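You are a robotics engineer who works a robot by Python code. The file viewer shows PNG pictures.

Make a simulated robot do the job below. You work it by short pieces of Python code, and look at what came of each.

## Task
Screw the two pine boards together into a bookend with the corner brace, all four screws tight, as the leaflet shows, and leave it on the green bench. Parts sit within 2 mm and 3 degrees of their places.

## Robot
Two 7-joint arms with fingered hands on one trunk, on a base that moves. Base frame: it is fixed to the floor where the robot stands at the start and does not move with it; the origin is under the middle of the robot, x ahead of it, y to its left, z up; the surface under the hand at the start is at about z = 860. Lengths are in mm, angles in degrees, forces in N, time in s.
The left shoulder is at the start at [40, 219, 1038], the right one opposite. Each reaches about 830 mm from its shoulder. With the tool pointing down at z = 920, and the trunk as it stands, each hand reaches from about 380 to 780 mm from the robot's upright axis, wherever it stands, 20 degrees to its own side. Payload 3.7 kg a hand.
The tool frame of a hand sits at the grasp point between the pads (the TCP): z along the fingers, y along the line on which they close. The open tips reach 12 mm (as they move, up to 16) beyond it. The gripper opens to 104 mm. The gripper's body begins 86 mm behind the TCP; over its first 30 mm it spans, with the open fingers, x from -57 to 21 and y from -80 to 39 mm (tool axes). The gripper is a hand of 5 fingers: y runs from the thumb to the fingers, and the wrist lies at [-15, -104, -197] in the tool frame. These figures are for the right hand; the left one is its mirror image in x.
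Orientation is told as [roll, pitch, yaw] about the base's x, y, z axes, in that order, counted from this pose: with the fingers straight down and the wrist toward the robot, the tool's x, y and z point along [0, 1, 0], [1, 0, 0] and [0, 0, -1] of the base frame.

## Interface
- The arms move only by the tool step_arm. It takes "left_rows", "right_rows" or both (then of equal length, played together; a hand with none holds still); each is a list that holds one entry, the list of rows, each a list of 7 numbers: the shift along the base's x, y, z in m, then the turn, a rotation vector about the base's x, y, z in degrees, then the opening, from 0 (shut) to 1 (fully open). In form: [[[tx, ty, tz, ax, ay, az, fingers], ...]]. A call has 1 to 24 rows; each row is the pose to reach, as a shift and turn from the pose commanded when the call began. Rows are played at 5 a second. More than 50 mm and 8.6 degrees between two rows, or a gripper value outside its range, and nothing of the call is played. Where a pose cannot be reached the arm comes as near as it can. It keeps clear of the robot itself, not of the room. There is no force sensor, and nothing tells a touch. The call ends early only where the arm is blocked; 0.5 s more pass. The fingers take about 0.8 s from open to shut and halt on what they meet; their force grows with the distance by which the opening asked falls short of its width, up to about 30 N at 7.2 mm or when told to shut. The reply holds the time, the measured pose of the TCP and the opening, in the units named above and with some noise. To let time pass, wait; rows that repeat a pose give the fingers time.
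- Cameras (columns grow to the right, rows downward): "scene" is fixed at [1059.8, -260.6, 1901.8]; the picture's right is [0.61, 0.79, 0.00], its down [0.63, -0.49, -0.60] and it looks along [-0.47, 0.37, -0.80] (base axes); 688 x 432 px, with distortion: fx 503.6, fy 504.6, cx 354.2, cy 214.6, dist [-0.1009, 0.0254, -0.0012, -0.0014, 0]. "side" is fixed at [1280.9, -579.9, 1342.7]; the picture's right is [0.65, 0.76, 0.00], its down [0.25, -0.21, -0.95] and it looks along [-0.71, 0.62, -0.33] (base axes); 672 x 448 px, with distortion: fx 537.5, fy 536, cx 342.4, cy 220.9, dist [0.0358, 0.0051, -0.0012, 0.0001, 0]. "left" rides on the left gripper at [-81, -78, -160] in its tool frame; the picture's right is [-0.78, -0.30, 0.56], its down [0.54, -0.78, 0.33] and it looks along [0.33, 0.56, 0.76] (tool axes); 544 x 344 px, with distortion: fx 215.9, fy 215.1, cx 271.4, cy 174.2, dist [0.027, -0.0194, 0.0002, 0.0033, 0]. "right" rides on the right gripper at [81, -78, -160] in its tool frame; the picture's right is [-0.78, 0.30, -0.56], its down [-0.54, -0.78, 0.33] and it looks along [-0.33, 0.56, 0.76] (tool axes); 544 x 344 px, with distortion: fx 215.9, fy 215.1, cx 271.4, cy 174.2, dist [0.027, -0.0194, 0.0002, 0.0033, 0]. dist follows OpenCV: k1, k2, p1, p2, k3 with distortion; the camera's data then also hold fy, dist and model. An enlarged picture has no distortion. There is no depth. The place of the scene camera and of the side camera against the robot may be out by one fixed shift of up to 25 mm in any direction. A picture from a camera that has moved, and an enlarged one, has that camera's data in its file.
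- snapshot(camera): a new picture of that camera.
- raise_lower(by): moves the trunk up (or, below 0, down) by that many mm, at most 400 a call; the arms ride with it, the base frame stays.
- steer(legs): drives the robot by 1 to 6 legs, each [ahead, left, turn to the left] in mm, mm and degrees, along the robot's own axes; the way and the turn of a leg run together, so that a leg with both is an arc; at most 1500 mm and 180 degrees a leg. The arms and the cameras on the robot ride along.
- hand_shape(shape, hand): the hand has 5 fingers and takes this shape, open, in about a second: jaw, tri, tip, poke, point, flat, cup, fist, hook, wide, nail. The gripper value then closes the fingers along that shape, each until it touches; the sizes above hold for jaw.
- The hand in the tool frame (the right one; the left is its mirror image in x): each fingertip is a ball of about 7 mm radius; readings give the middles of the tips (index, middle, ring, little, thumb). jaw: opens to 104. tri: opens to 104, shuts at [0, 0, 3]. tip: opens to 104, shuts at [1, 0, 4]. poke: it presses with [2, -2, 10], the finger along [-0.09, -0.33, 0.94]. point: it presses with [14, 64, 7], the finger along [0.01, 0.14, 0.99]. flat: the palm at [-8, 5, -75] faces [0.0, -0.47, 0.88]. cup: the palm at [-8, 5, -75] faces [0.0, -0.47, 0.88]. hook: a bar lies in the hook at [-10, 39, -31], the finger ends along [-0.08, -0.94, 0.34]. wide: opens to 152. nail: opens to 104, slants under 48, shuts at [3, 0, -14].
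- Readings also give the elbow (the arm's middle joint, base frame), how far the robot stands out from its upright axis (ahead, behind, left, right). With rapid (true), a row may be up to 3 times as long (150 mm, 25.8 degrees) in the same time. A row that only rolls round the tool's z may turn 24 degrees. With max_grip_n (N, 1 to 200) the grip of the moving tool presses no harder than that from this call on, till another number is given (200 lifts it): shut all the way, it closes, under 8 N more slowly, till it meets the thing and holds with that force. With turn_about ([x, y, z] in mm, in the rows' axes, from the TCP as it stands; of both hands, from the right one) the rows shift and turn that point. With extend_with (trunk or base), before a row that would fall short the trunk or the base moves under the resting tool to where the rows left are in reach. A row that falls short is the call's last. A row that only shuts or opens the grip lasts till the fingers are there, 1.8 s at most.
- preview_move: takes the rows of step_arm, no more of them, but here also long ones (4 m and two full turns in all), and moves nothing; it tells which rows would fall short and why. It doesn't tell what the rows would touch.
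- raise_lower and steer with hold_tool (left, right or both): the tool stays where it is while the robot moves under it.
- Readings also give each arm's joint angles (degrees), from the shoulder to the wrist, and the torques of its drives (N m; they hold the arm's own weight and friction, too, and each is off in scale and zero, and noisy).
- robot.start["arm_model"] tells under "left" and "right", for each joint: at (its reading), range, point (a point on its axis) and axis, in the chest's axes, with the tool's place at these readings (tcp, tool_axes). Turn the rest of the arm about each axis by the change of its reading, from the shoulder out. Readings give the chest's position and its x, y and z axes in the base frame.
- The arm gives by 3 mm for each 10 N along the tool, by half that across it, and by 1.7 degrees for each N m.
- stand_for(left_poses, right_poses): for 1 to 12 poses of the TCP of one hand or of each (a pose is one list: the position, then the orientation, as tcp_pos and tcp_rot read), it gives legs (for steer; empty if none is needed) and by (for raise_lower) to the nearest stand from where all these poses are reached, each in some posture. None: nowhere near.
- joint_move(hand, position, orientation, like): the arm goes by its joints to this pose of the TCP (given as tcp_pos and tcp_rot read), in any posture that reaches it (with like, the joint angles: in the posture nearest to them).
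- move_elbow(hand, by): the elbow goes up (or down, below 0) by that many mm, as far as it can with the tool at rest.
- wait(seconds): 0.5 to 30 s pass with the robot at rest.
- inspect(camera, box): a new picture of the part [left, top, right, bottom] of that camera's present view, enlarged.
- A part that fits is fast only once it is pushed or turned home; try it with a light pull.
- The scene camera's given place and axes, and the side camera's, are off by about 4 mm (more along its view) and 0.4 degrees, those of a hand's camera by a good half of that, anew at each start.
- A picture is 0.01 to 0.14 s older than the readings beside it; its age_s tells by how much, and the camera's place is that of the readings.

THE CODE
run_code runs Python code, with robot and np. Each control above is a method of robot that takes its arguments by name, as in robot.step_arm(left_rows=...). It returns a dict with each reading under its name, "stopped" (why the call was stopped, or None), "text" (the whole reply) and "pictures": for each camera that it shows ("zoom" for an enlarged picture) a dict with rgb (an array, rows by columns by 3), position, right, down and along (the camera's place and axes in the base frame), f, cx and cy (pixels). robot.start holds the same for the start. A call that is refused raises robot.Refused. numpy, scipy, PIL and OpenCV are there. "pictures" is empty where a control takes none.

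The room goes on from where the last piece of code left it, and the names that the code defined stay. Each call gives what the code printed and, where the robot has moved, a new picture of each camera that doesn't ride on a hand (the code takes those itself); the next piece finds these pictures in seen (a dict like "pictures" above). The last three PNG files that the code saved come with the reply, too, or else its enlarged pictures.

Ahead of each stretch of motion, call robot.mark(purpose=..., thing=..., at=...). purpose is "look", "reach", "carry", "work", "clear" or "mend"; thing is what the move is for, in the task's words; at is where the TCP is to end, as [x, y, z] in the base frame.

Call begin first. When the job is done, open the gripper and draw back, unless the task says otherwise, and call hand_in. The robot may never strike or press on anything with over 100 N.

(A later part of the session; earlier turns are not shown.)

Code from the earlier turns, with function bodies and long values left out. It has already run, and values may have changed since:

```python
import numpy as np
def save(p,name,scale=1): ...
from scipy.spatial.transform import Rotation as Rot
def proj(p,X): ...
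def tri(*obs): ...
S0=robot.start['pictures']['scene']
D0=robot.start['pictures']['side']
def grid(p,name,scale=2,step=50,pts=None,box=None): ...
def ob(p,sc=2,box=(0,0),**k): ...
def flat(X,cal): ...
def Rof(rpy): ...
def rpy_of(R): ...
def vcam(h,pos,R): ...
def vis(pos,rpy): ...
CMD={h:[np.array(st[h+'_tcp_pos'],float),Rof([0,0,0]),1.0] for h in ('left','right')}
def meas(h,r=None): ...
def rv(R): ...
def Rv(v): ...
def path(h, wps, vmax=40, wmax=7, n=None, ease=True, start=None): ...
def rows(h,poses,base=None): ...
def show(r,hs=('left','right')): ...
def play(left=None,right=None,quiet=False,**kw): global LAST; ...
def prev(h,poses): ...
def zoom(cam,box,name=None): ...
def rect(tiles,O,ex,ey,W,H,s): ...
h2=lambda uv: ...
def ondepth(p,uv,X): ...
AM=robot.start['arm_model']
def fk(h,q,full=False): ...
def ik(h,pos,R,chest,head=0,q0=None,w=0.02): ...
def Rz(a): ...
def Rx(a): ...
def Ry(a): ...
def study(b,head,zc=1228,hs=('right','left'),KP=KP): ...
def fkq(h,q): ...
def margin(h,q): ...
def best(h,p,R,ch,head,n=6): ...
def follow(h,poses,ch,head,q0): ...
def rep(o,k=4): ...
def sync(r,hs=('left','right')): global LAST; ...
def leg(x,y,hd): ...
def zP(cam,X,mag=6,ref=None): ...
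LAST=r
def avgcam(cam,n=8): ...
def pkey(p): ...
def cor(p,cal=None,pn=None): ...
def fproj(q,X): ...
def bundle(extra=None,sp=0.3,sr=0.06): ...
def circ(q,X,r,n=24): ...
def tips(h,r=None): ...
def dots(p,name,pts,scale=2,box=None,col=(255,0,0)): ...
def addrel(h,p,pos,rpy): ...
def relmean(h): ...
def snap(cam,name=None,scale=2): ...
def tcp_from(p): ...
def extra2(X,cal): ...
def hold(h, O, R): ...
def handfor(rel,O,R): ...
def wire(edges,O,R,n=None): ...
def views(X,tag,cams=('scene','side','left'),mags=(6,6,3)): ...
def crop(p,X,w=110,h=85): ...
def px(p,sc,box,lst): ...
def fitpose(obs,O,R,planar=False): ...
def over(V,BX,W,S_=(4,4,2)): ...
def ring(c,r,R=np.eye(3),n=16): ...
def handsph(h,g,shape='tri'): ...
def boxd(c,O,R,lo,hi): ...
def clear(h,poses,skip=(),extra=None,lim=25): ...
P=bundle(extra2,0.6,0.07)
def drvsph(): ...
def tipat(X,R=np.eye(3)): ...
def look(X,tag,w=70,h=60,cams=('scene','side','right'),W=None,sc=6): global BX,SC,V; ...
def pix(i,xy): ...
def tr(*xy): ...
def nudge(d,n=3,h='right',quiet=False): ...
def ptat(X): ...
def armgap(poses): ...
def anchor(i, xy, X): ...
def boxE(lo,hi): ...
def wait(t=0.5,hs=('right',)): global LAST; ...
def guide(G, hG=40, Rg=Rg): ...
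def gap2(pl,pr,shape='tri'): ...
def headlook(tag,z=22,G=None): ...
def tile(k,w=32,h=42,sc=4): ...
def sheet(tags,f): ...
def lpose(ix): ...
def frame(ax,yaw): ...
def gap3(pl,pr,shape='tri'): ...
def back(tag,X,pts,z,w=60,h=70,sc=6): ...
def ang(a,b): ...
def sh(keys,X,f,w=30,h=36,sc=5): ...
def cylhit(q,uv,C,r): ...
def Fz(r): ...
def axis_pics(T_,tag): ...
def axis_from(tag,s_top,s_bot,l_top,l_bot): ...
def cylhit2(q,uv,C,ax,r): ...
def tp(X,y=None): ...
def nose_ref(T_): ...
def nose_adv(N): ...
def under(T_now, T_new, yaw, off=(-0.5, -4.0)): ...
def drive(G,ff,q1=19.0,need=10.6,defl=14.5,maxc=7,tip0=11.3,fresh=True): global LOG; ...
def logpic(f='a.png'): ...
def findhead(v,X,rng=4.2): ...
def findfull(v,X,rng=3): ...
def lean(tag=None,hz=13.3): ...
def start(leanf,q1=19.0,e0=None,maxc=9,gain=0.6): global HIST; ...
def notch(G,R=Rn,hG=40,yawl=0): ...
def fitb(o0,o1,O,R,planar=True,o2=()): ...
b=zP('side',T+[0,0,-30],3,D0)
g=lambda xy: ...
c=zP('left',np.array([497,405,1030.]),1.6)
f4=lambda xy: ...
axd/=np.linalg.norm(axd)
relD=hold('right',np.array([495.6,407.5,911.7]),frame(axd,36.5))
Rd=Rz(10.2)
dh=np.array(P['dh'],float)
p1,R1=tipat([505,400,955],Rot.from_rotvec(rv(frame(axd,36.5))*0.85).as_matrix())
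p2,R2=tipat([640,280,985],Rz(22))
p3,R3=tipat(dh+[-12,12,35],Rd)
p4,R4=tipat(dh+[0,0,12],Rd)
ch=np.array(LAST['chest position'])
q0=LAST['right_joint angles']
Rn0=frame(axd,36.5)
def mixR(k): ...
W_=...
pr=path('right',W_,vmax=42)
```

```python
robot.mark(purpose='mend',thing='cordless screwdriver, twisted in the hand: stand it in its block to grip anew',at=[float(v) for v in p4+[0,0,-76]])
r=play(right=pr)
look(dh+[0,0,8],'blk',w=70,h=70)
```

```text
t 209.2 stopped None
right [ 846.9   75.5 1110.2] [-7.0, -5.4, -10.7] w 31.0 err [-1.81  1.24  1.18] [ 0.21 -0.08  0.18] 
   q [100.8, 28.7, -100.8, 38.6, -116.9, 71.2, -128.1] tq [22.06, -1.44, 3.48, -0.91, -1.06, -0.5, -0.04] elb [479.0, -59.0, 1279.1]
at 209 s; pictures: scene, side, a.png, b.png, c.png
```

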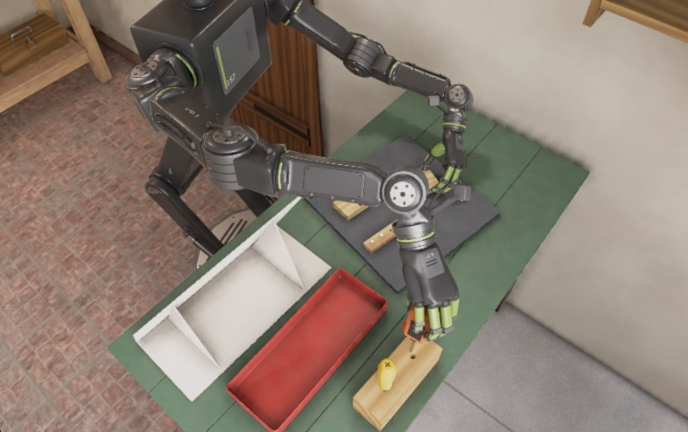

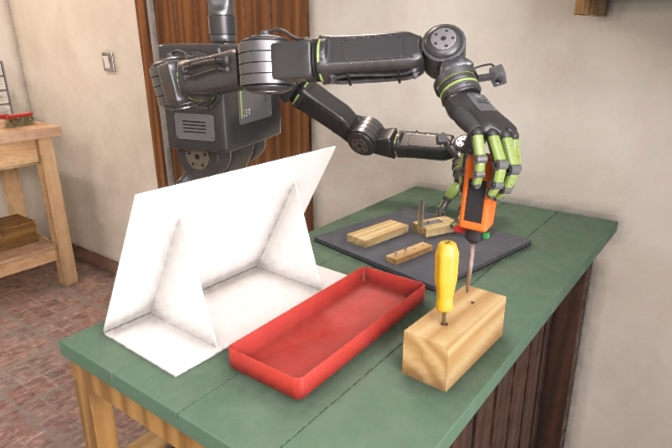

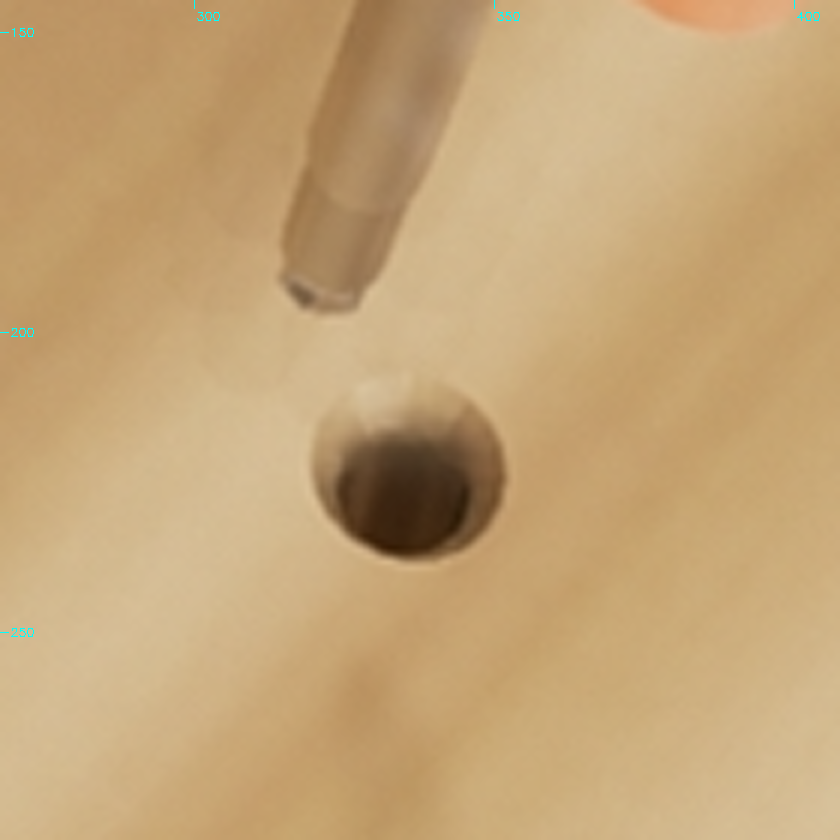

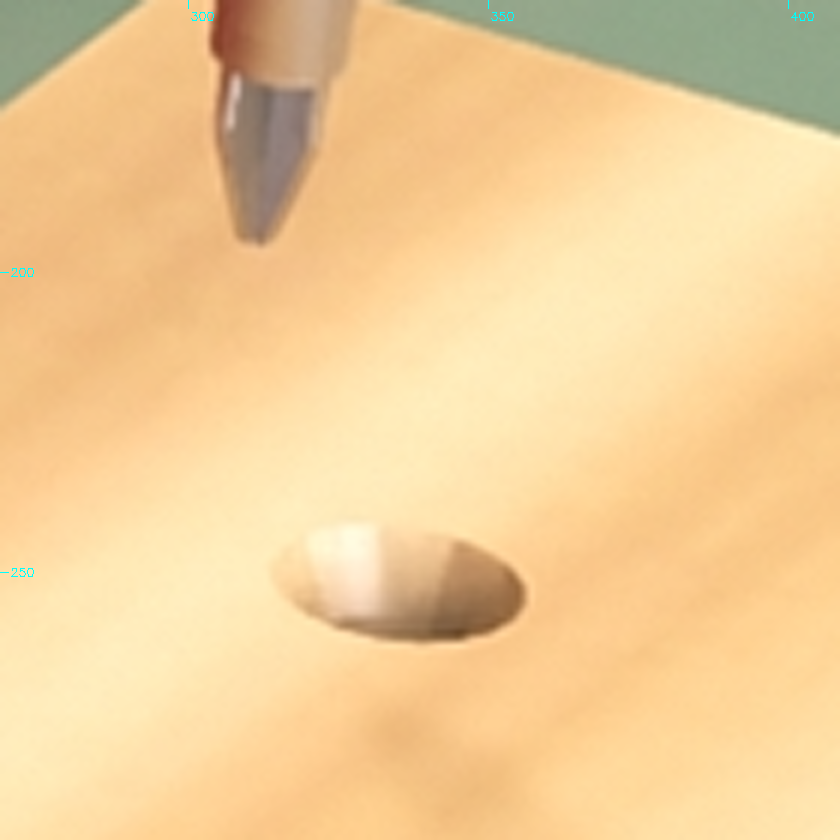

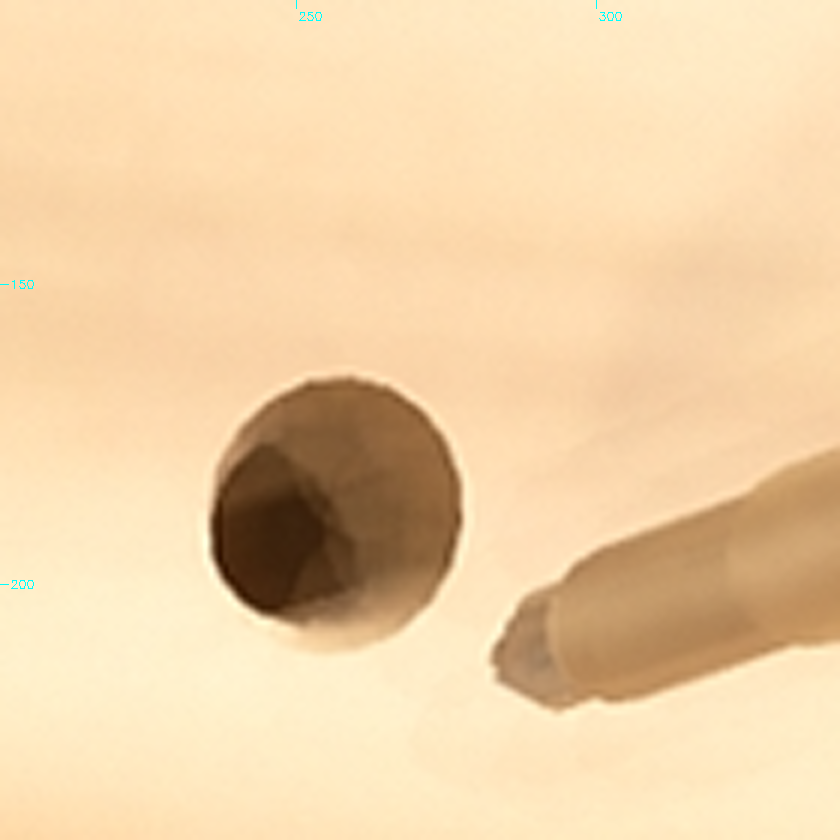

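```python
H_,r1=tr((409,466),(399,582),(336,515));T_,r2=tr((318,300),(255,240),(508,665));print(H_,r1,T_,r2,T_-H_)
H2,r1=tr((409,466),(399,582));T2,r2=tr((318,300),(255,240));print(H2,r1,T2,r2,T2-H2)
a=zP('side',dh+[0,0,100],2,D0);save(a,'a.png',2)
dots(a,'a.png',proj(cor(a),np.array([T_+[0,0,z] for z in range(0,230,20)])),scale=2)
```

```text
[846.98  62.02 930.89] [0.6, 0.6, 1.2] [839.95  59.43 945.69] [0.7, 0.6, 1.3] [-7.02 -2.59 14.79]
[847.44  62.39 930.82] [0.0, 0.0] [840.52  59.74 945.69] [0.1, 0.1] [-6.92 -2.65 14.87]
at 209 s; pictures: a.png
```

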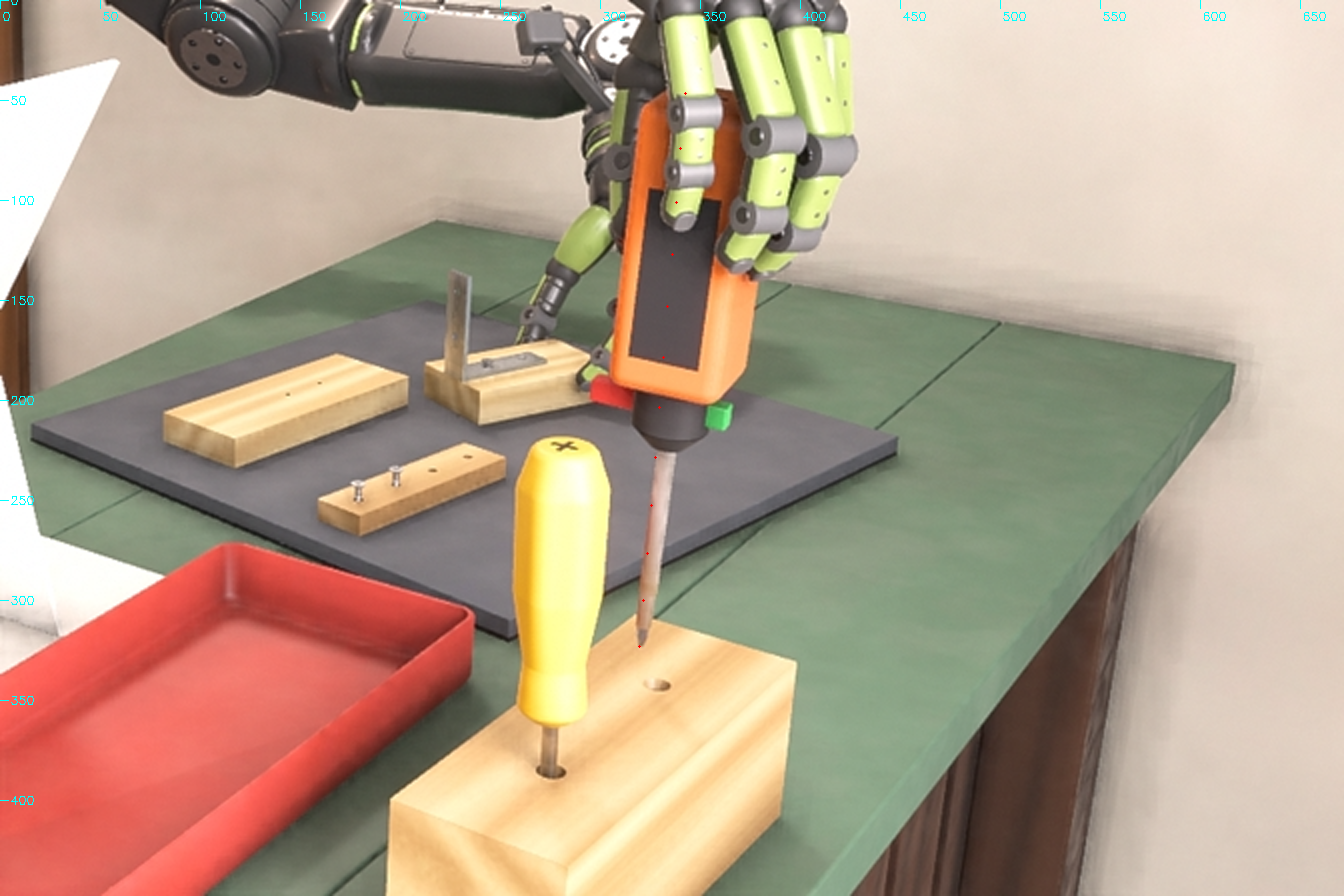

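```python
axd=np.array([np.tan(np.radians(2.5)),np.tan(np.radians(1.0)),1]);axd/=np.linalg.norm(axd)
dh2=np.array([847.4,62.4,930.8])
relD=hold('right',dh2+[-6.95,-2.6,14.8],frame(axd,10.2))
pa,Ra=tipat(dh2+[0,0,8],Rd);pb,Rb=tipat(dh2+[0,0,1],Rd)
r=play(right=[(pa,Ra,0),(pb,Rb,0)])
look(dh+[0,0,8],'blk',w=70,h=70)
```

```text
t 210.1 stopped None
right [ 847.1   74.4 1095.2] [-5.7, -7.5, -10.9] w 31.0 err [-1.42  0.39 -0.46] [0.08 0.11 0.12] 
   q [100.0, 31.7, -102.0, 45.1, -119.5, 69.4, -122.2] tq [21.72, -0.99, 4.15, -0.68, -1.18, -0.4, 0.01] elb [483.4, -77.0, 1271.5]
at 210 s; pictures: scene, side, a.png, b.png, c.png
```

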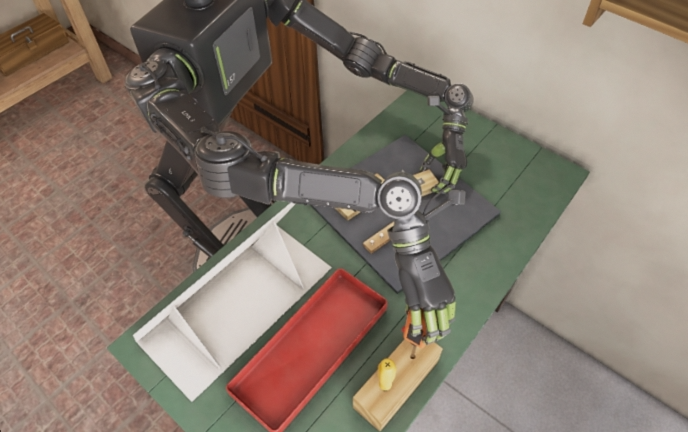

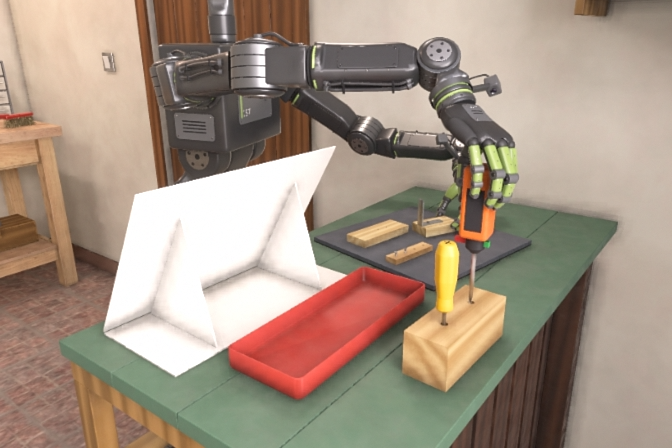

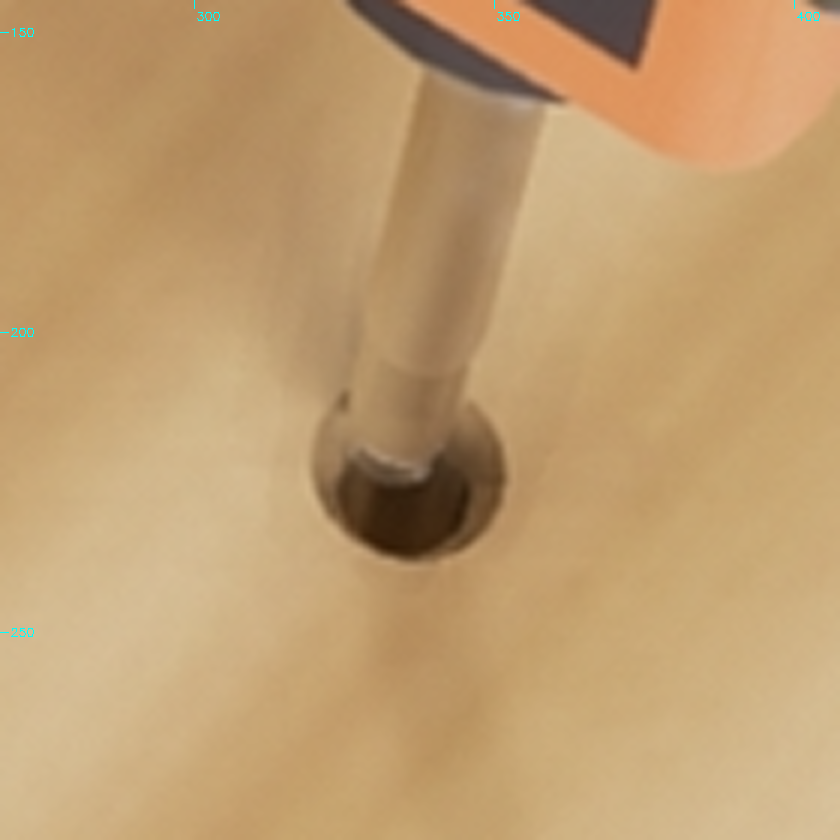

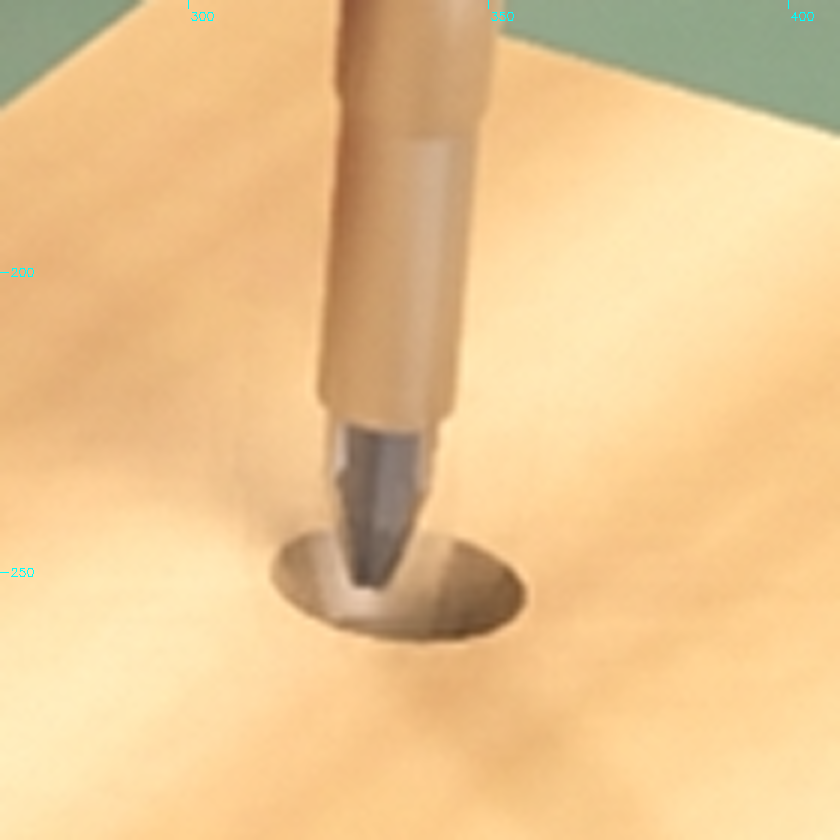

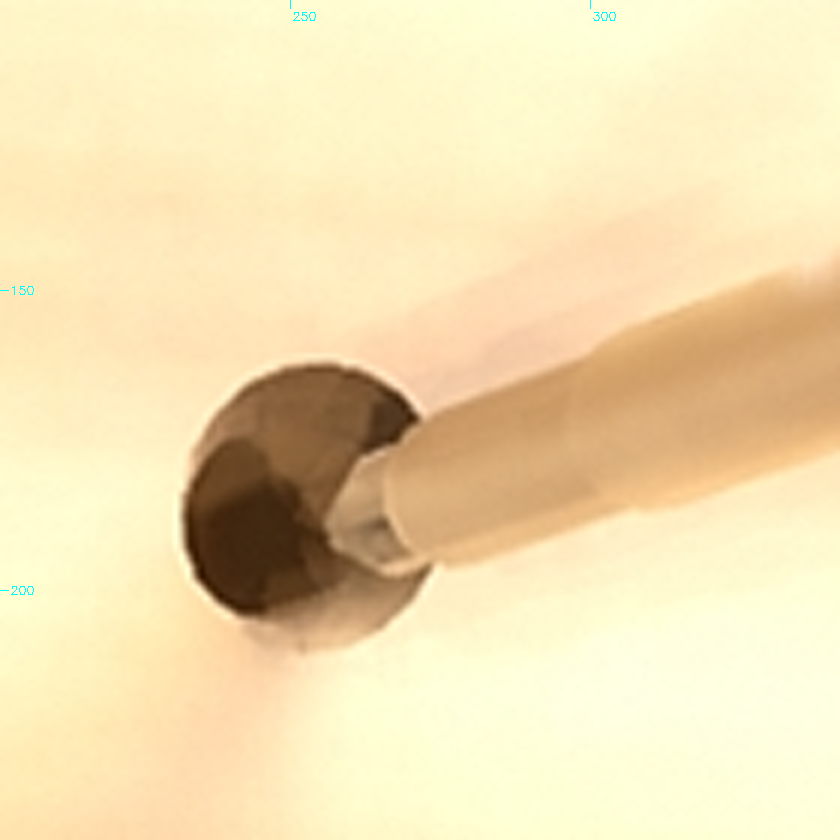

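```python
F0=LAST['right_joint torques'][0]
pr=[(pb+[1.0,0.3,-z],Rb,0) for z in (5,14,28,44,56,62)]
r=play(right=pr)
a=zP('side',dh+[0,0,100],2,D0)
dots(a,'a.png',proj(cor(a),np.array([dh2+[0,0,z] for z in (0,20,157)])),scale=2)
```

```text
t 211.7 stopped None
right [ 846.9   75.6 1036.8] [-5.7, -7.4, -10.8] w 31.0 err [-2.62  1.29  3.14] [0.1  0.21 0.22] 
   q [94.4, 31.9, -103.2, 45.5, -121.6, 64.6, -117.7] tq [19.91, 0.19, 3.52, -2.1, -1.28, -0.23, -0.13] elb [485.7, -76.4, 1244.7]
at 212 s; pictures: scene, side, a.png
```

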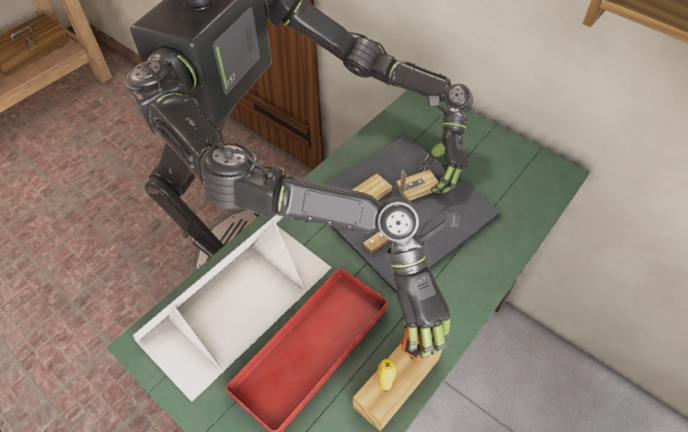

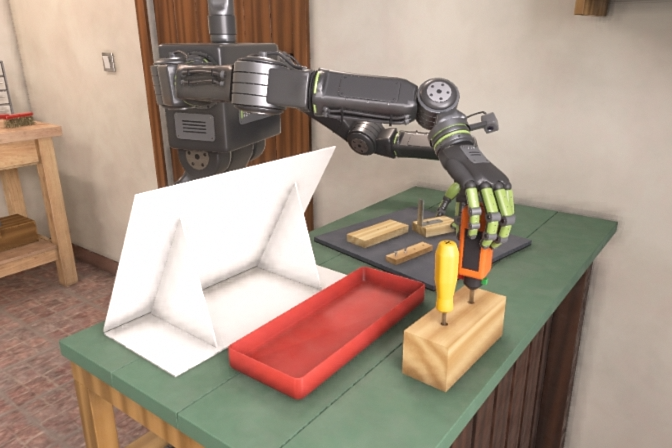

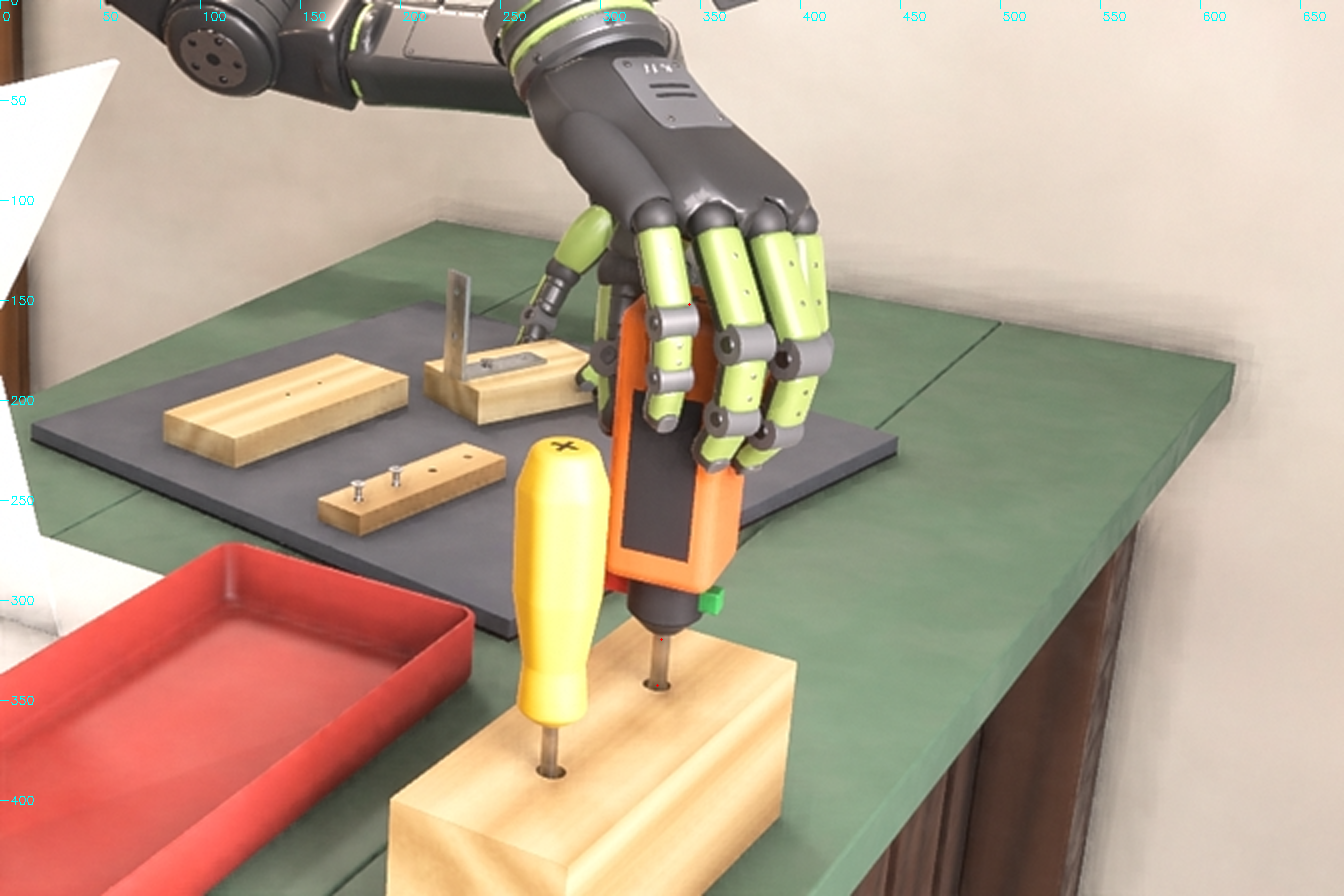

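```python
pc,Rc,_=CMD['right']
Rg=Rof([0,0,10.2]);pg=np.array([847.4,62.4,1030])-Rg@np.array([-11.3,2.0,0])
print(pg)
pr=[(pc,Rc,0.5),(pc,Rc,0.66)]+path('right',[(pg,Rg,0.68)],start=(pc,Rc,0.66),wmax=7.5)
clear('right',pr,lim=60)
r=play(right=pr)
a=zP('side',dh+[0,0,140],3,D0);dots(a,'a.png',proj(cor(a),np.array([dh2+[0,0,z] for z in (0,20,157)])),scale=2)
b=zP('scene',dh+[0,0,140],3,S0);save(b,'b.png',2)
c=zP('right',dh+[0,0,130],1.5);save(c,'c.png',2)
```

```text
[ 843.43   73.17 1030.  ]
clearance right {'yellow': (25.5, 1, [-43.0, 41.32, -11.0])}
t 214.3 stopped None
right [ 842.4   72.5 1031.1] [0.1, -0.2, 10.3] w 70.5 err [-1.03 -0.67  1.1 ] [ 0.13 -0.18  0.1 ] 
   q [92.1, 38.5, -94.4, 44.3, -104.0, 55.3, -150.3] tq [18.37, -0.04, 3.86, 0.24, -0.36, -0.7, 0.01] elb [483.8, -108.9, 1235.0]
Traceback (most recent call last):
  File "code181", line 8, in <module>
    a=zP('side',dh+[0,0,140],3,D0);dots(a,'a.png',proj(cor(a),np.array([dh2+[0,0,z] for z in (0,20,157)])),scale=2)
  File "code21", line 7, in zP
    return zat(cam,proj(cor(ref),X)[0],mag)
                        ~~~^^^^^
  File "code24", line 11, in cor
    c=cal[p['cam']]+pn.get(pkey(p),0);R=Rc(p);q=dict(p)
                                        ~~^^^
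TypeError: 'numpy.ndarray' object is not callable
at 214 s; pictures: scene, side
```

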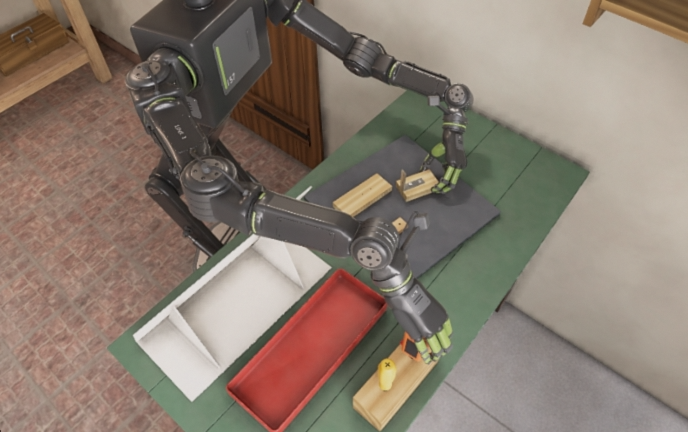

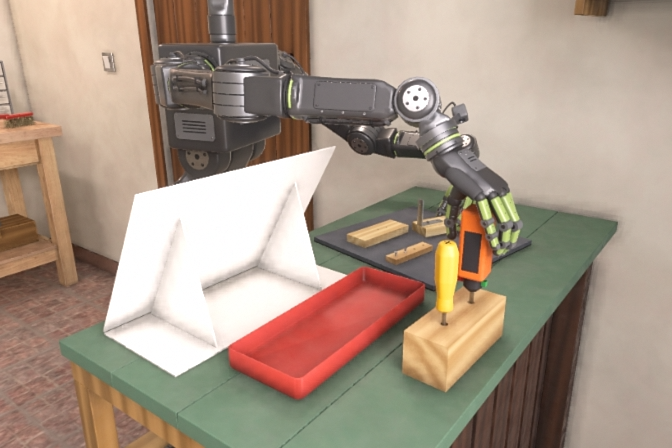

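```python
import linecache
L_=linecache.cache['code3'][2];i=[k for k,l in enumerate(L_) if 'def Rc' in l][0];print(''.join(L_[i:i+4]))
j=i+1
while L_[j].startswith(' '): j+=1
exec(''.join(L_[i:j]),globals())
def gripview():
    a=zP('side',dh+[0,0,140],3,D0);dots(a,'a.png',proj(cor(a),np.array([dh2+[0,0,z] for z in (0,20,157)])),scale=2)
    b=zP('scene',dh+[0,0,140],3,S0);save(b,'b.png',2)
    c=zP('right',dh+[0,0,130],1.5);save(c,'c.png',2);return a,b,c
GV=gripview()
```

```text
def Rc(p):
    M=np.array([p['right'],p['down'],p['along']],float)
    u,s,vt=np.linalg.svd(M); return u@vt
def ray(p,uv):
at 214 s; pictures: a.png, b.png, c.png
```

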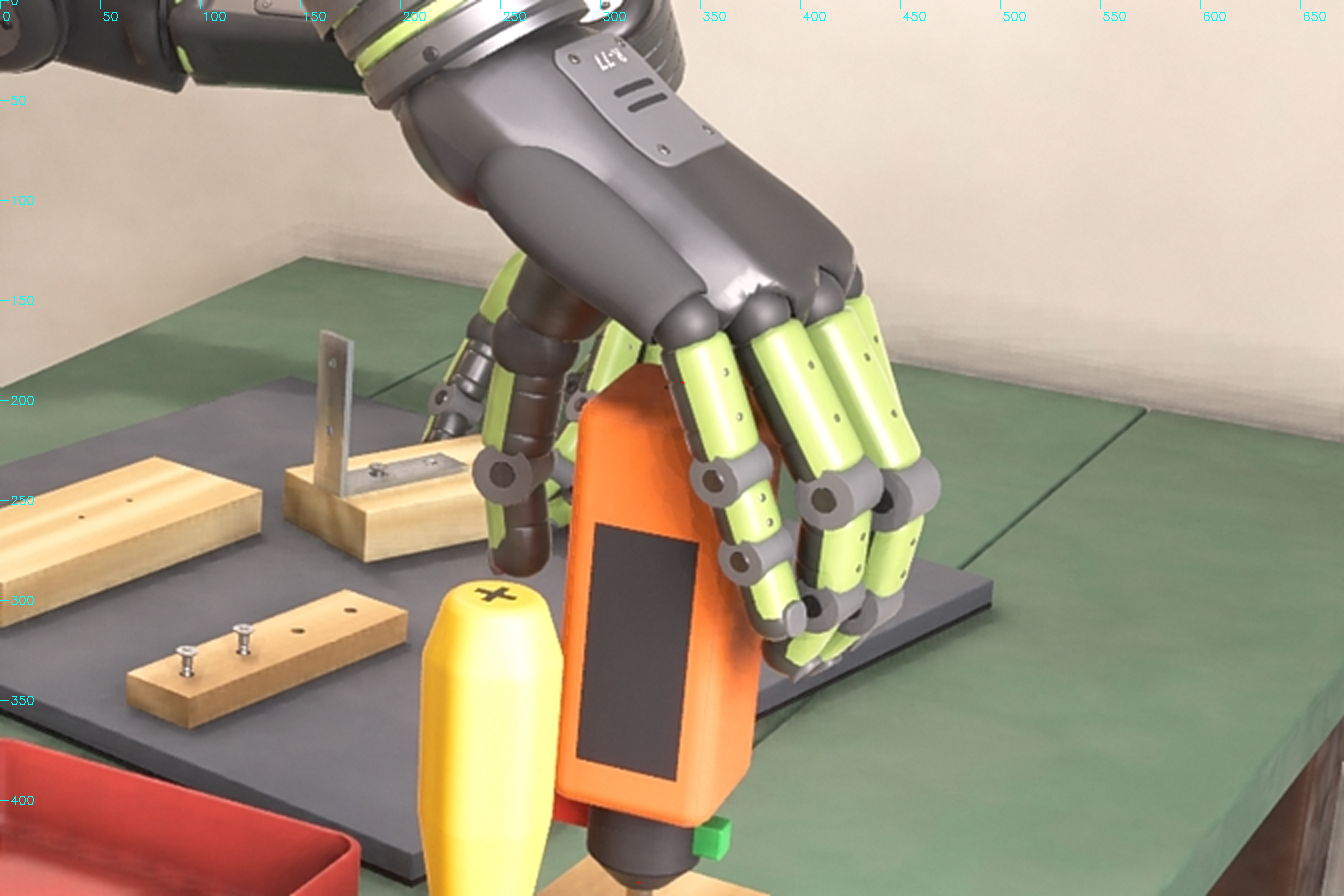

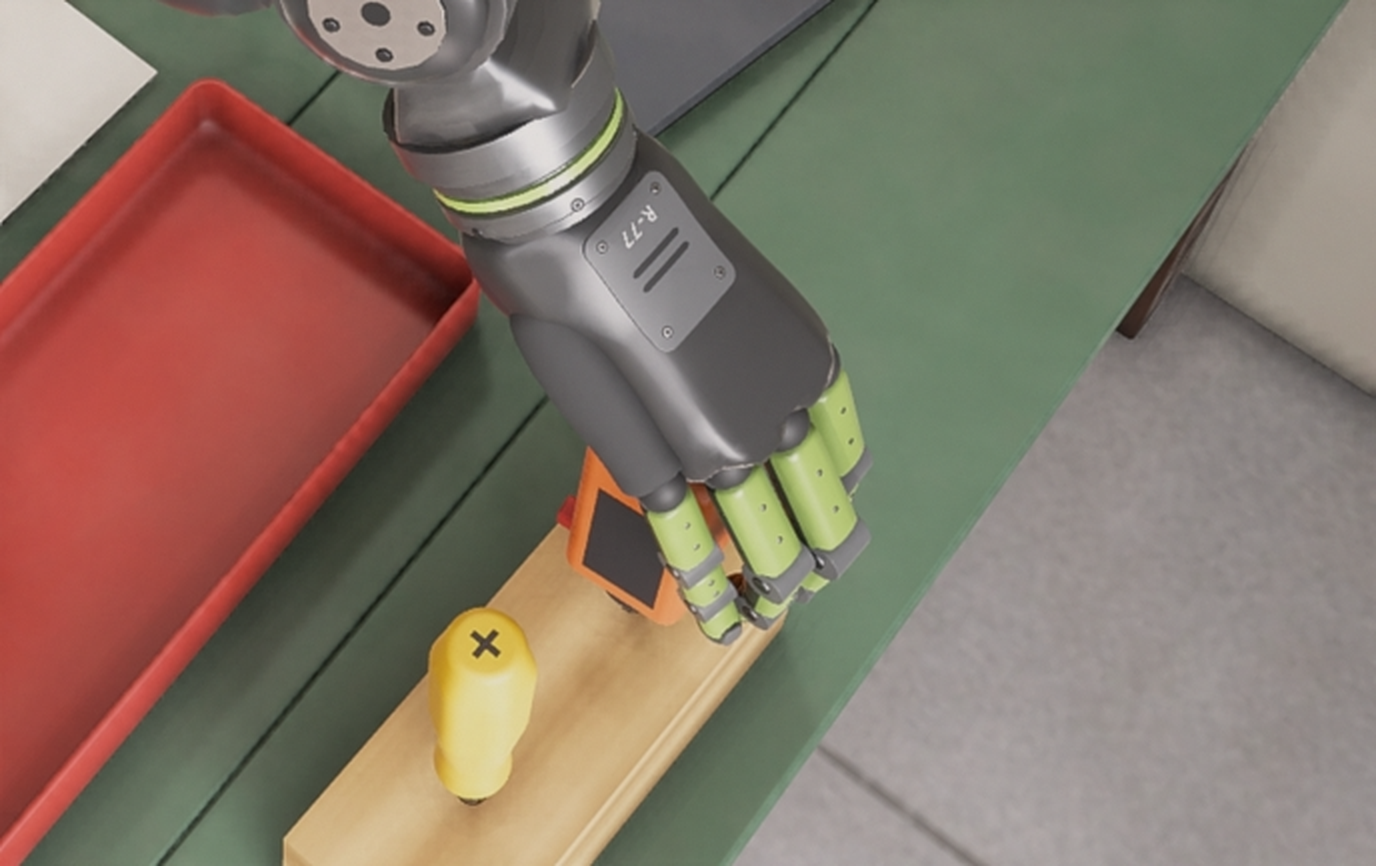

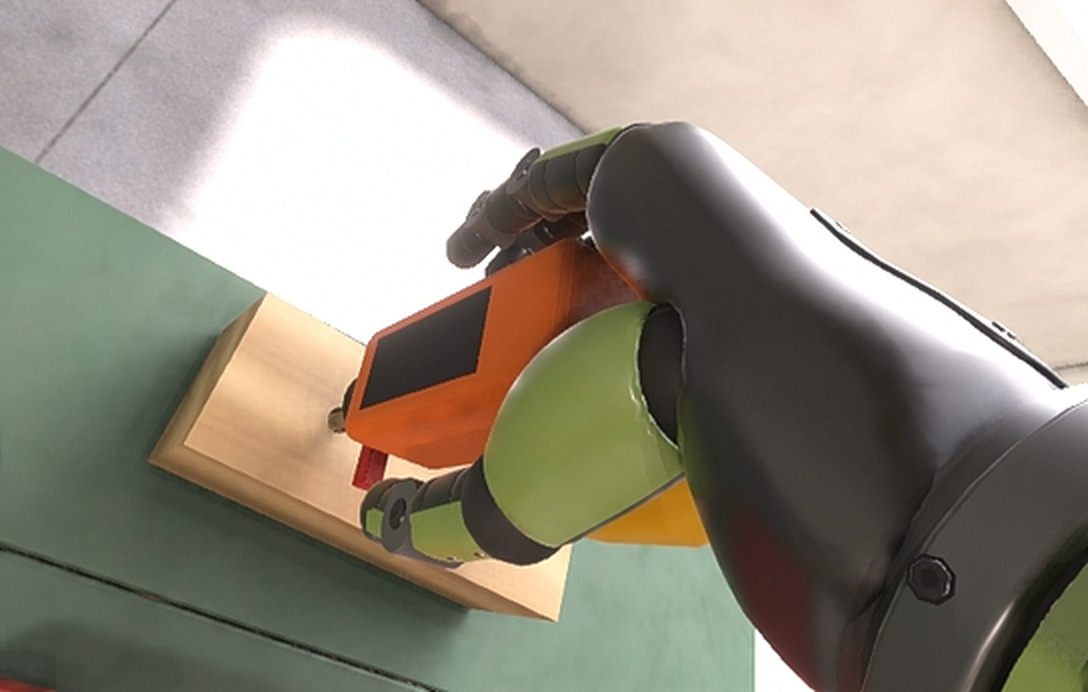

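```python
A,B,C=[cor(v) for v in GV];g2=lambda xy:((xy[0]+.5)/2-.5,(xy[1]+.5)/2-.5)
pm=np.array([842.6,72.7,1031.0]);Rm=Rof([0.1,-0.2,10.3])
for n,u,v in [('lit MCP',(688,320),(662,497)),('ring MCP',(762,316),(727,485)),('mid MCP',(818,296),(790,432)),('lit PIP side',(714,481),(674,573)),('ring PIP side',(824,497),(760,587)),('ring DIP side',(813,607),(750,614)),('panel TL',(595,523),(599,488)),('panel BL',(576,758),(581,565)),('panel BR',(677,780),(655,611))]:
    X,res=tri((A,g2(u)),(B,g2(v)));print(n,np.round(Rm.T@(X-pm),1),res,X)
print(tips('right')); print(LAST['right_fingertips'])
```

```text
lit MCP [-52.   22.2 -85.8] [0.4, 0.4] [ 873.5    25.34 1116.76]
ring MCP [-36.9  33.6 -85.3] [0.3, 0.3] [ 881.97   42.19 1116.33]
mid MCP [-12.4  37.1 -85.1] [0.7, 0.7] [ 881.02   66.9  1116.23]
lit PIP side [-52.8  32.1 -48.7] [0.2, 0.2] [ 883.45   26.32 1079.75]
ring PIP side [-38.3  52.7 -45.3] [0.1, 0.1] [ 901.15   44.29 1076.37]
ring DIP side [-35.4  51.4 -16.5] [0.1, 0.1] [ 899.47   47.04 1047.64]
panel TL [-37.7  -4.4 -25.7] [0.0, 0.0] [ 844.93   34.79 1056.61]
panel BL [-36.7  -5.5  38. ] [0.1, 0.1] [843.82  35.72 992.93]
panel BR [-33.3  20.8  37.9] [0.3, 0.3] [869.1   43.77 993.16]
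[[ 882.26   86.46 1026.76]
 [ 886.03   69.05 1027.73]
 [ 889.03   53.63 1030.8 ]
 [ 893.34   38.03 1044.38]
 [ 800.79   64.94 1028.35]]
[[6.6, 41.7, 4.5], [-11.2, 42.3, 3.5], [-26.9, 42.5, 0.4], [-43.0, 44.0, -13.2], [0.0, -42.3, 2.6]]
at 214 s; pictures: none, as the robot has not moved
```

```python
pg2=pg+Rg@np.array([-1.8,1.5,0])
for z in ((1024,1018),(1015,)):
    r=play(right=[(np.r_[pg2[:2],k],Rg,0.6) for k in z])
GV=gripview()
```

```text
t 215.3 stopped None
right [ 842.3   70.2 1018.7] [0.2, 0.1, 10.3] w 60.8 err [-2.93 -1.46  0.7 ] [0.18 0.13 0.1 ] 
   q [90.7, 38.4, -94.4, 43.5, -104.0, 54.0, -150.4] tq [18.79, -0.51, 4.15, 0.26, -0.29, -0.62, 0.0] elb [483.8, -109.9, 1232.9]
t 216.0 stopped None
right [ 844.3   69.9 1016.1] [0.3, 0.0, 10.3] w 61.8 err [-0.93 -1.76  1.1 ] [0.3  0.05 0.1 ] 
   q [90.4, 38.2, -94.3, 43.1, -103.9, 53.7, -150.6] tq [18.34, -0.76, 3.93, 0.38, -0.37, -0.68, 0.02] elb [484.0, -108.2, 1230.4]
at 216 s; pictures: scene, side, a.png, b.png, c.png
```

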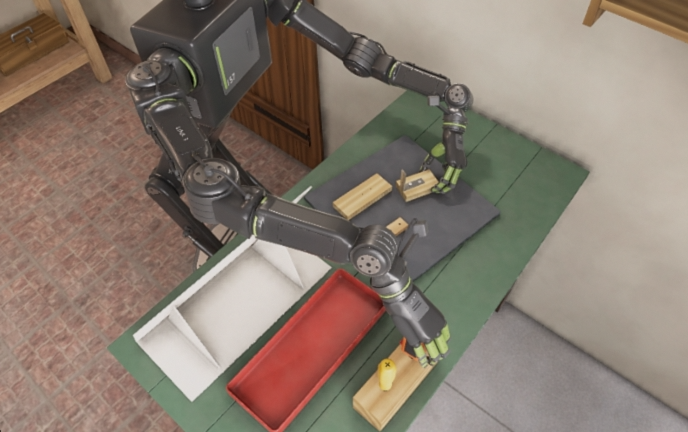

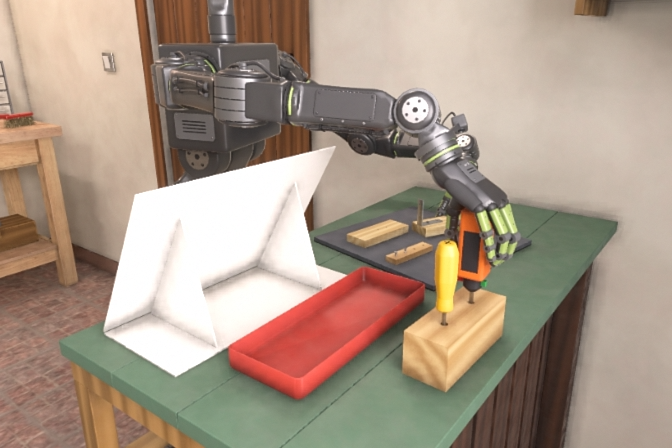

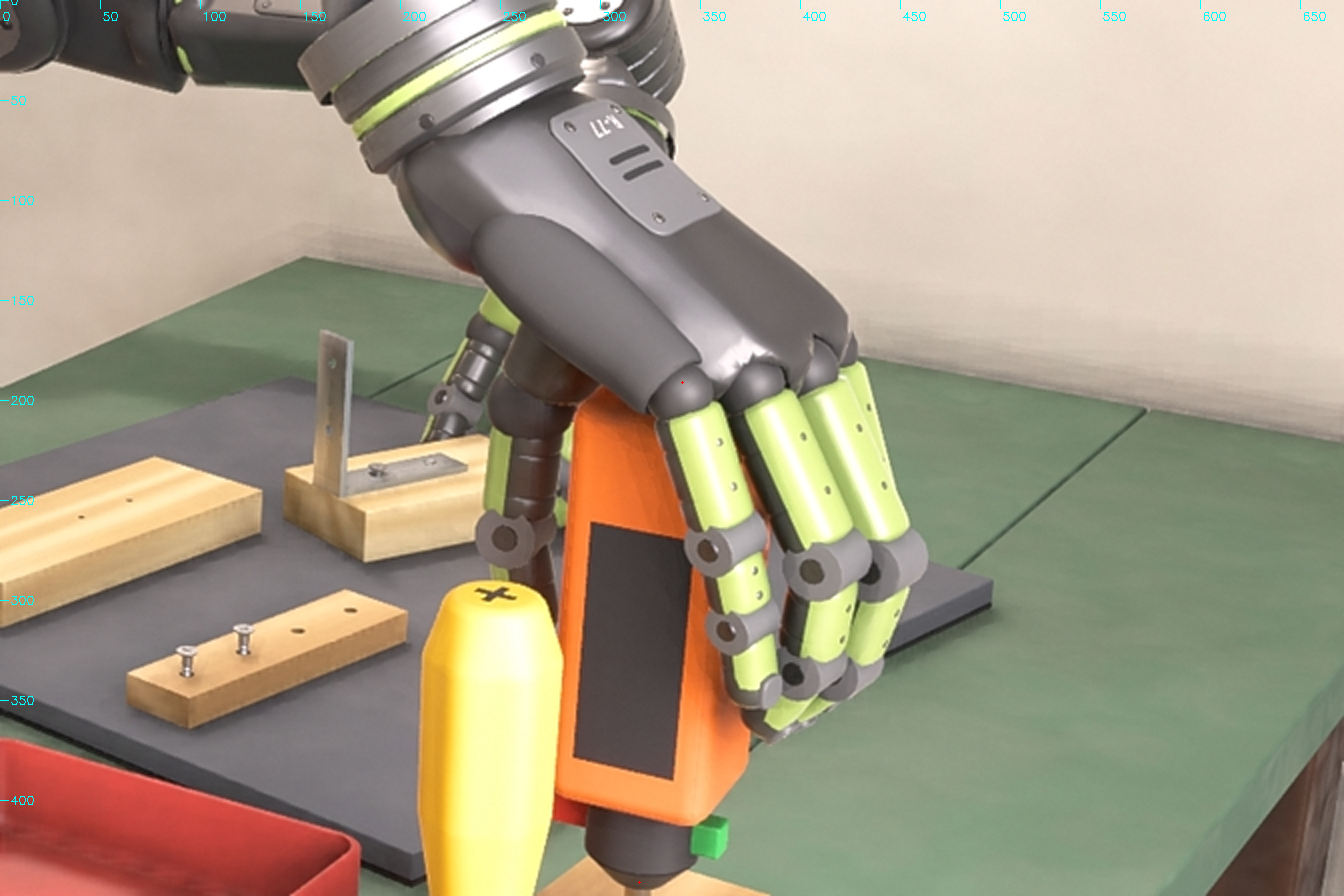

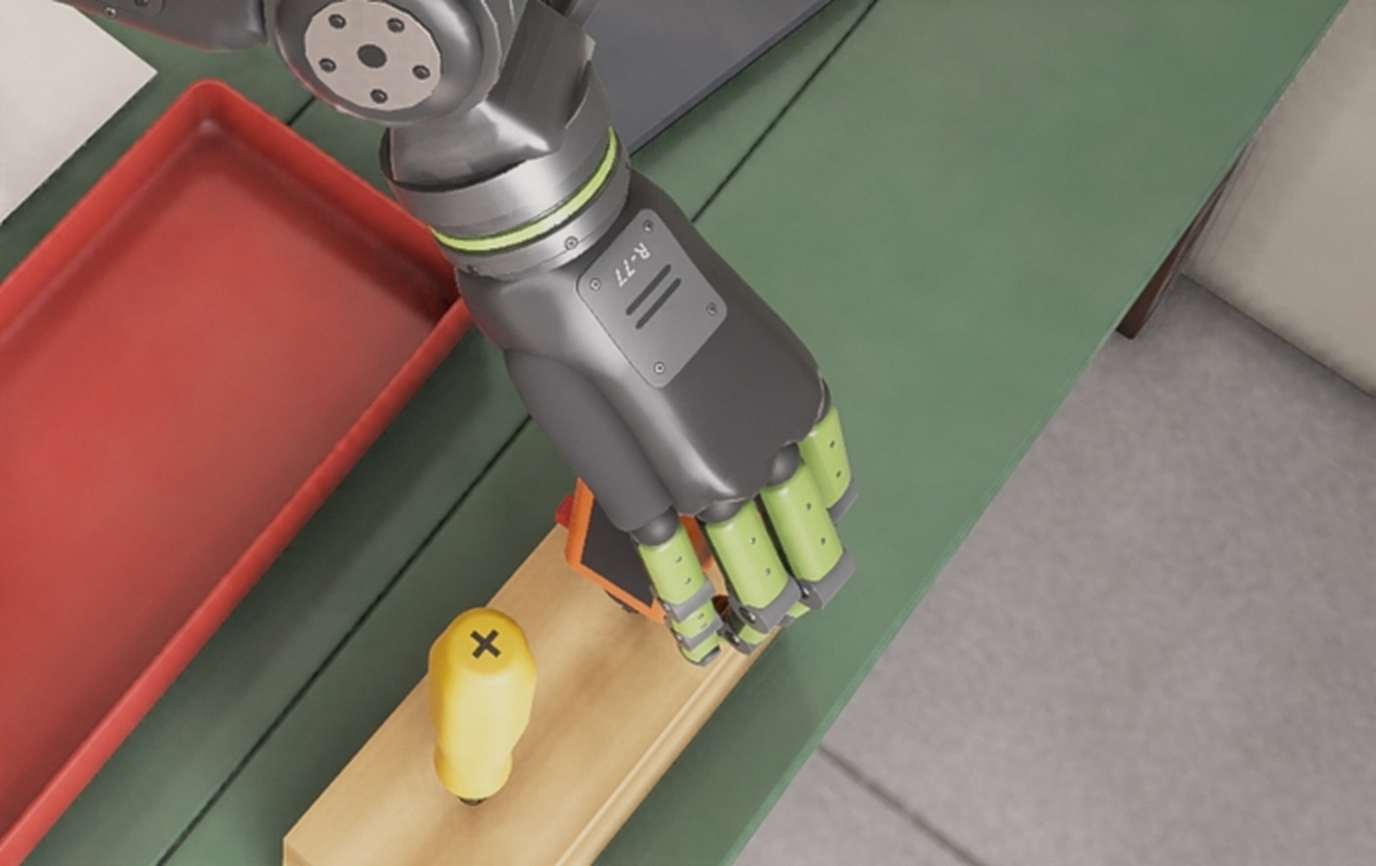

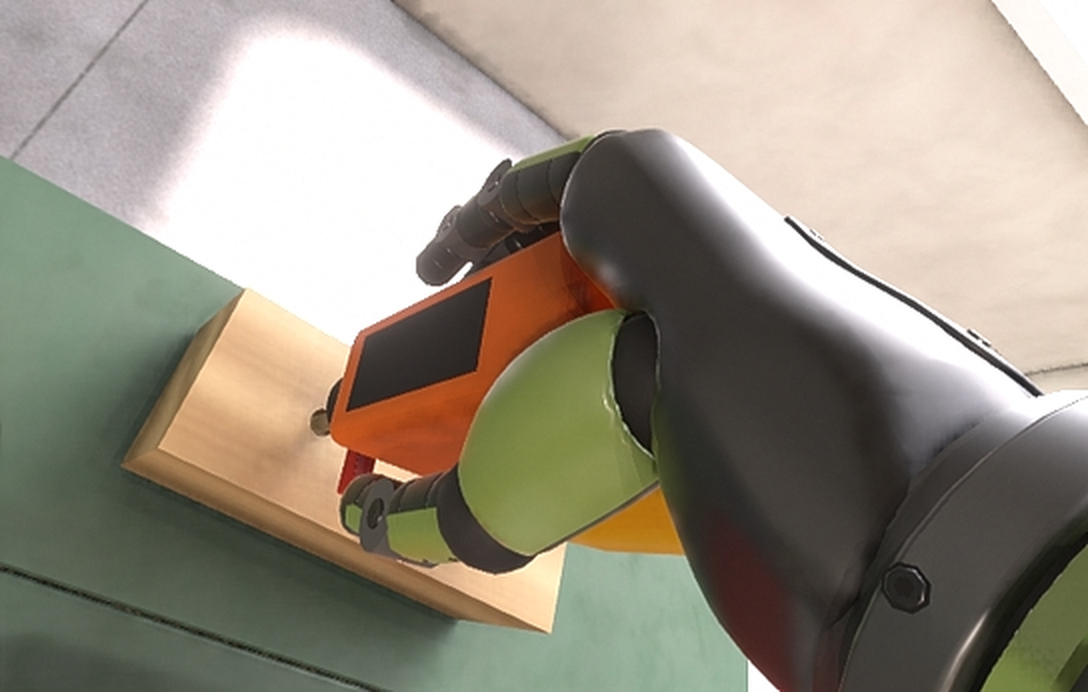

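```python
pg3=np.r_[pg2[:2],1013.5]
r=play(right=[(pg3,Rg,0.42),(pg3,Rg,0.0),(pg3,Rg,0.0)])
print(r['right_fingertips'])
GV=gripview()
```

```text
t 217.7 stopped None
right [ 845.3   71.  1016. ] [0.2, 0.0, 10.3] w 35.0 err [ 0.07 -0.66  2.5 ] [0.2  0.04 0.1 ] 
   q [90.3, 38.1, -94.4, 43.0, -103.9, 53.6, -150.6] tq [18.87, -0.91, 4.21, -0.13, -0.22, -0.6, 0.0] elb [484.0, -108.2, 1230.4]
[[5.9, 24.5, 4.3], [-10.3, 27.1, 3.4], [-28.4, 27.8, 0.5], [-42.9, 23.4, -12.1], [0.6, -25.9, 3.0]]
at 218 s; pictures: scene, side, a.png, b.png, c.png
```

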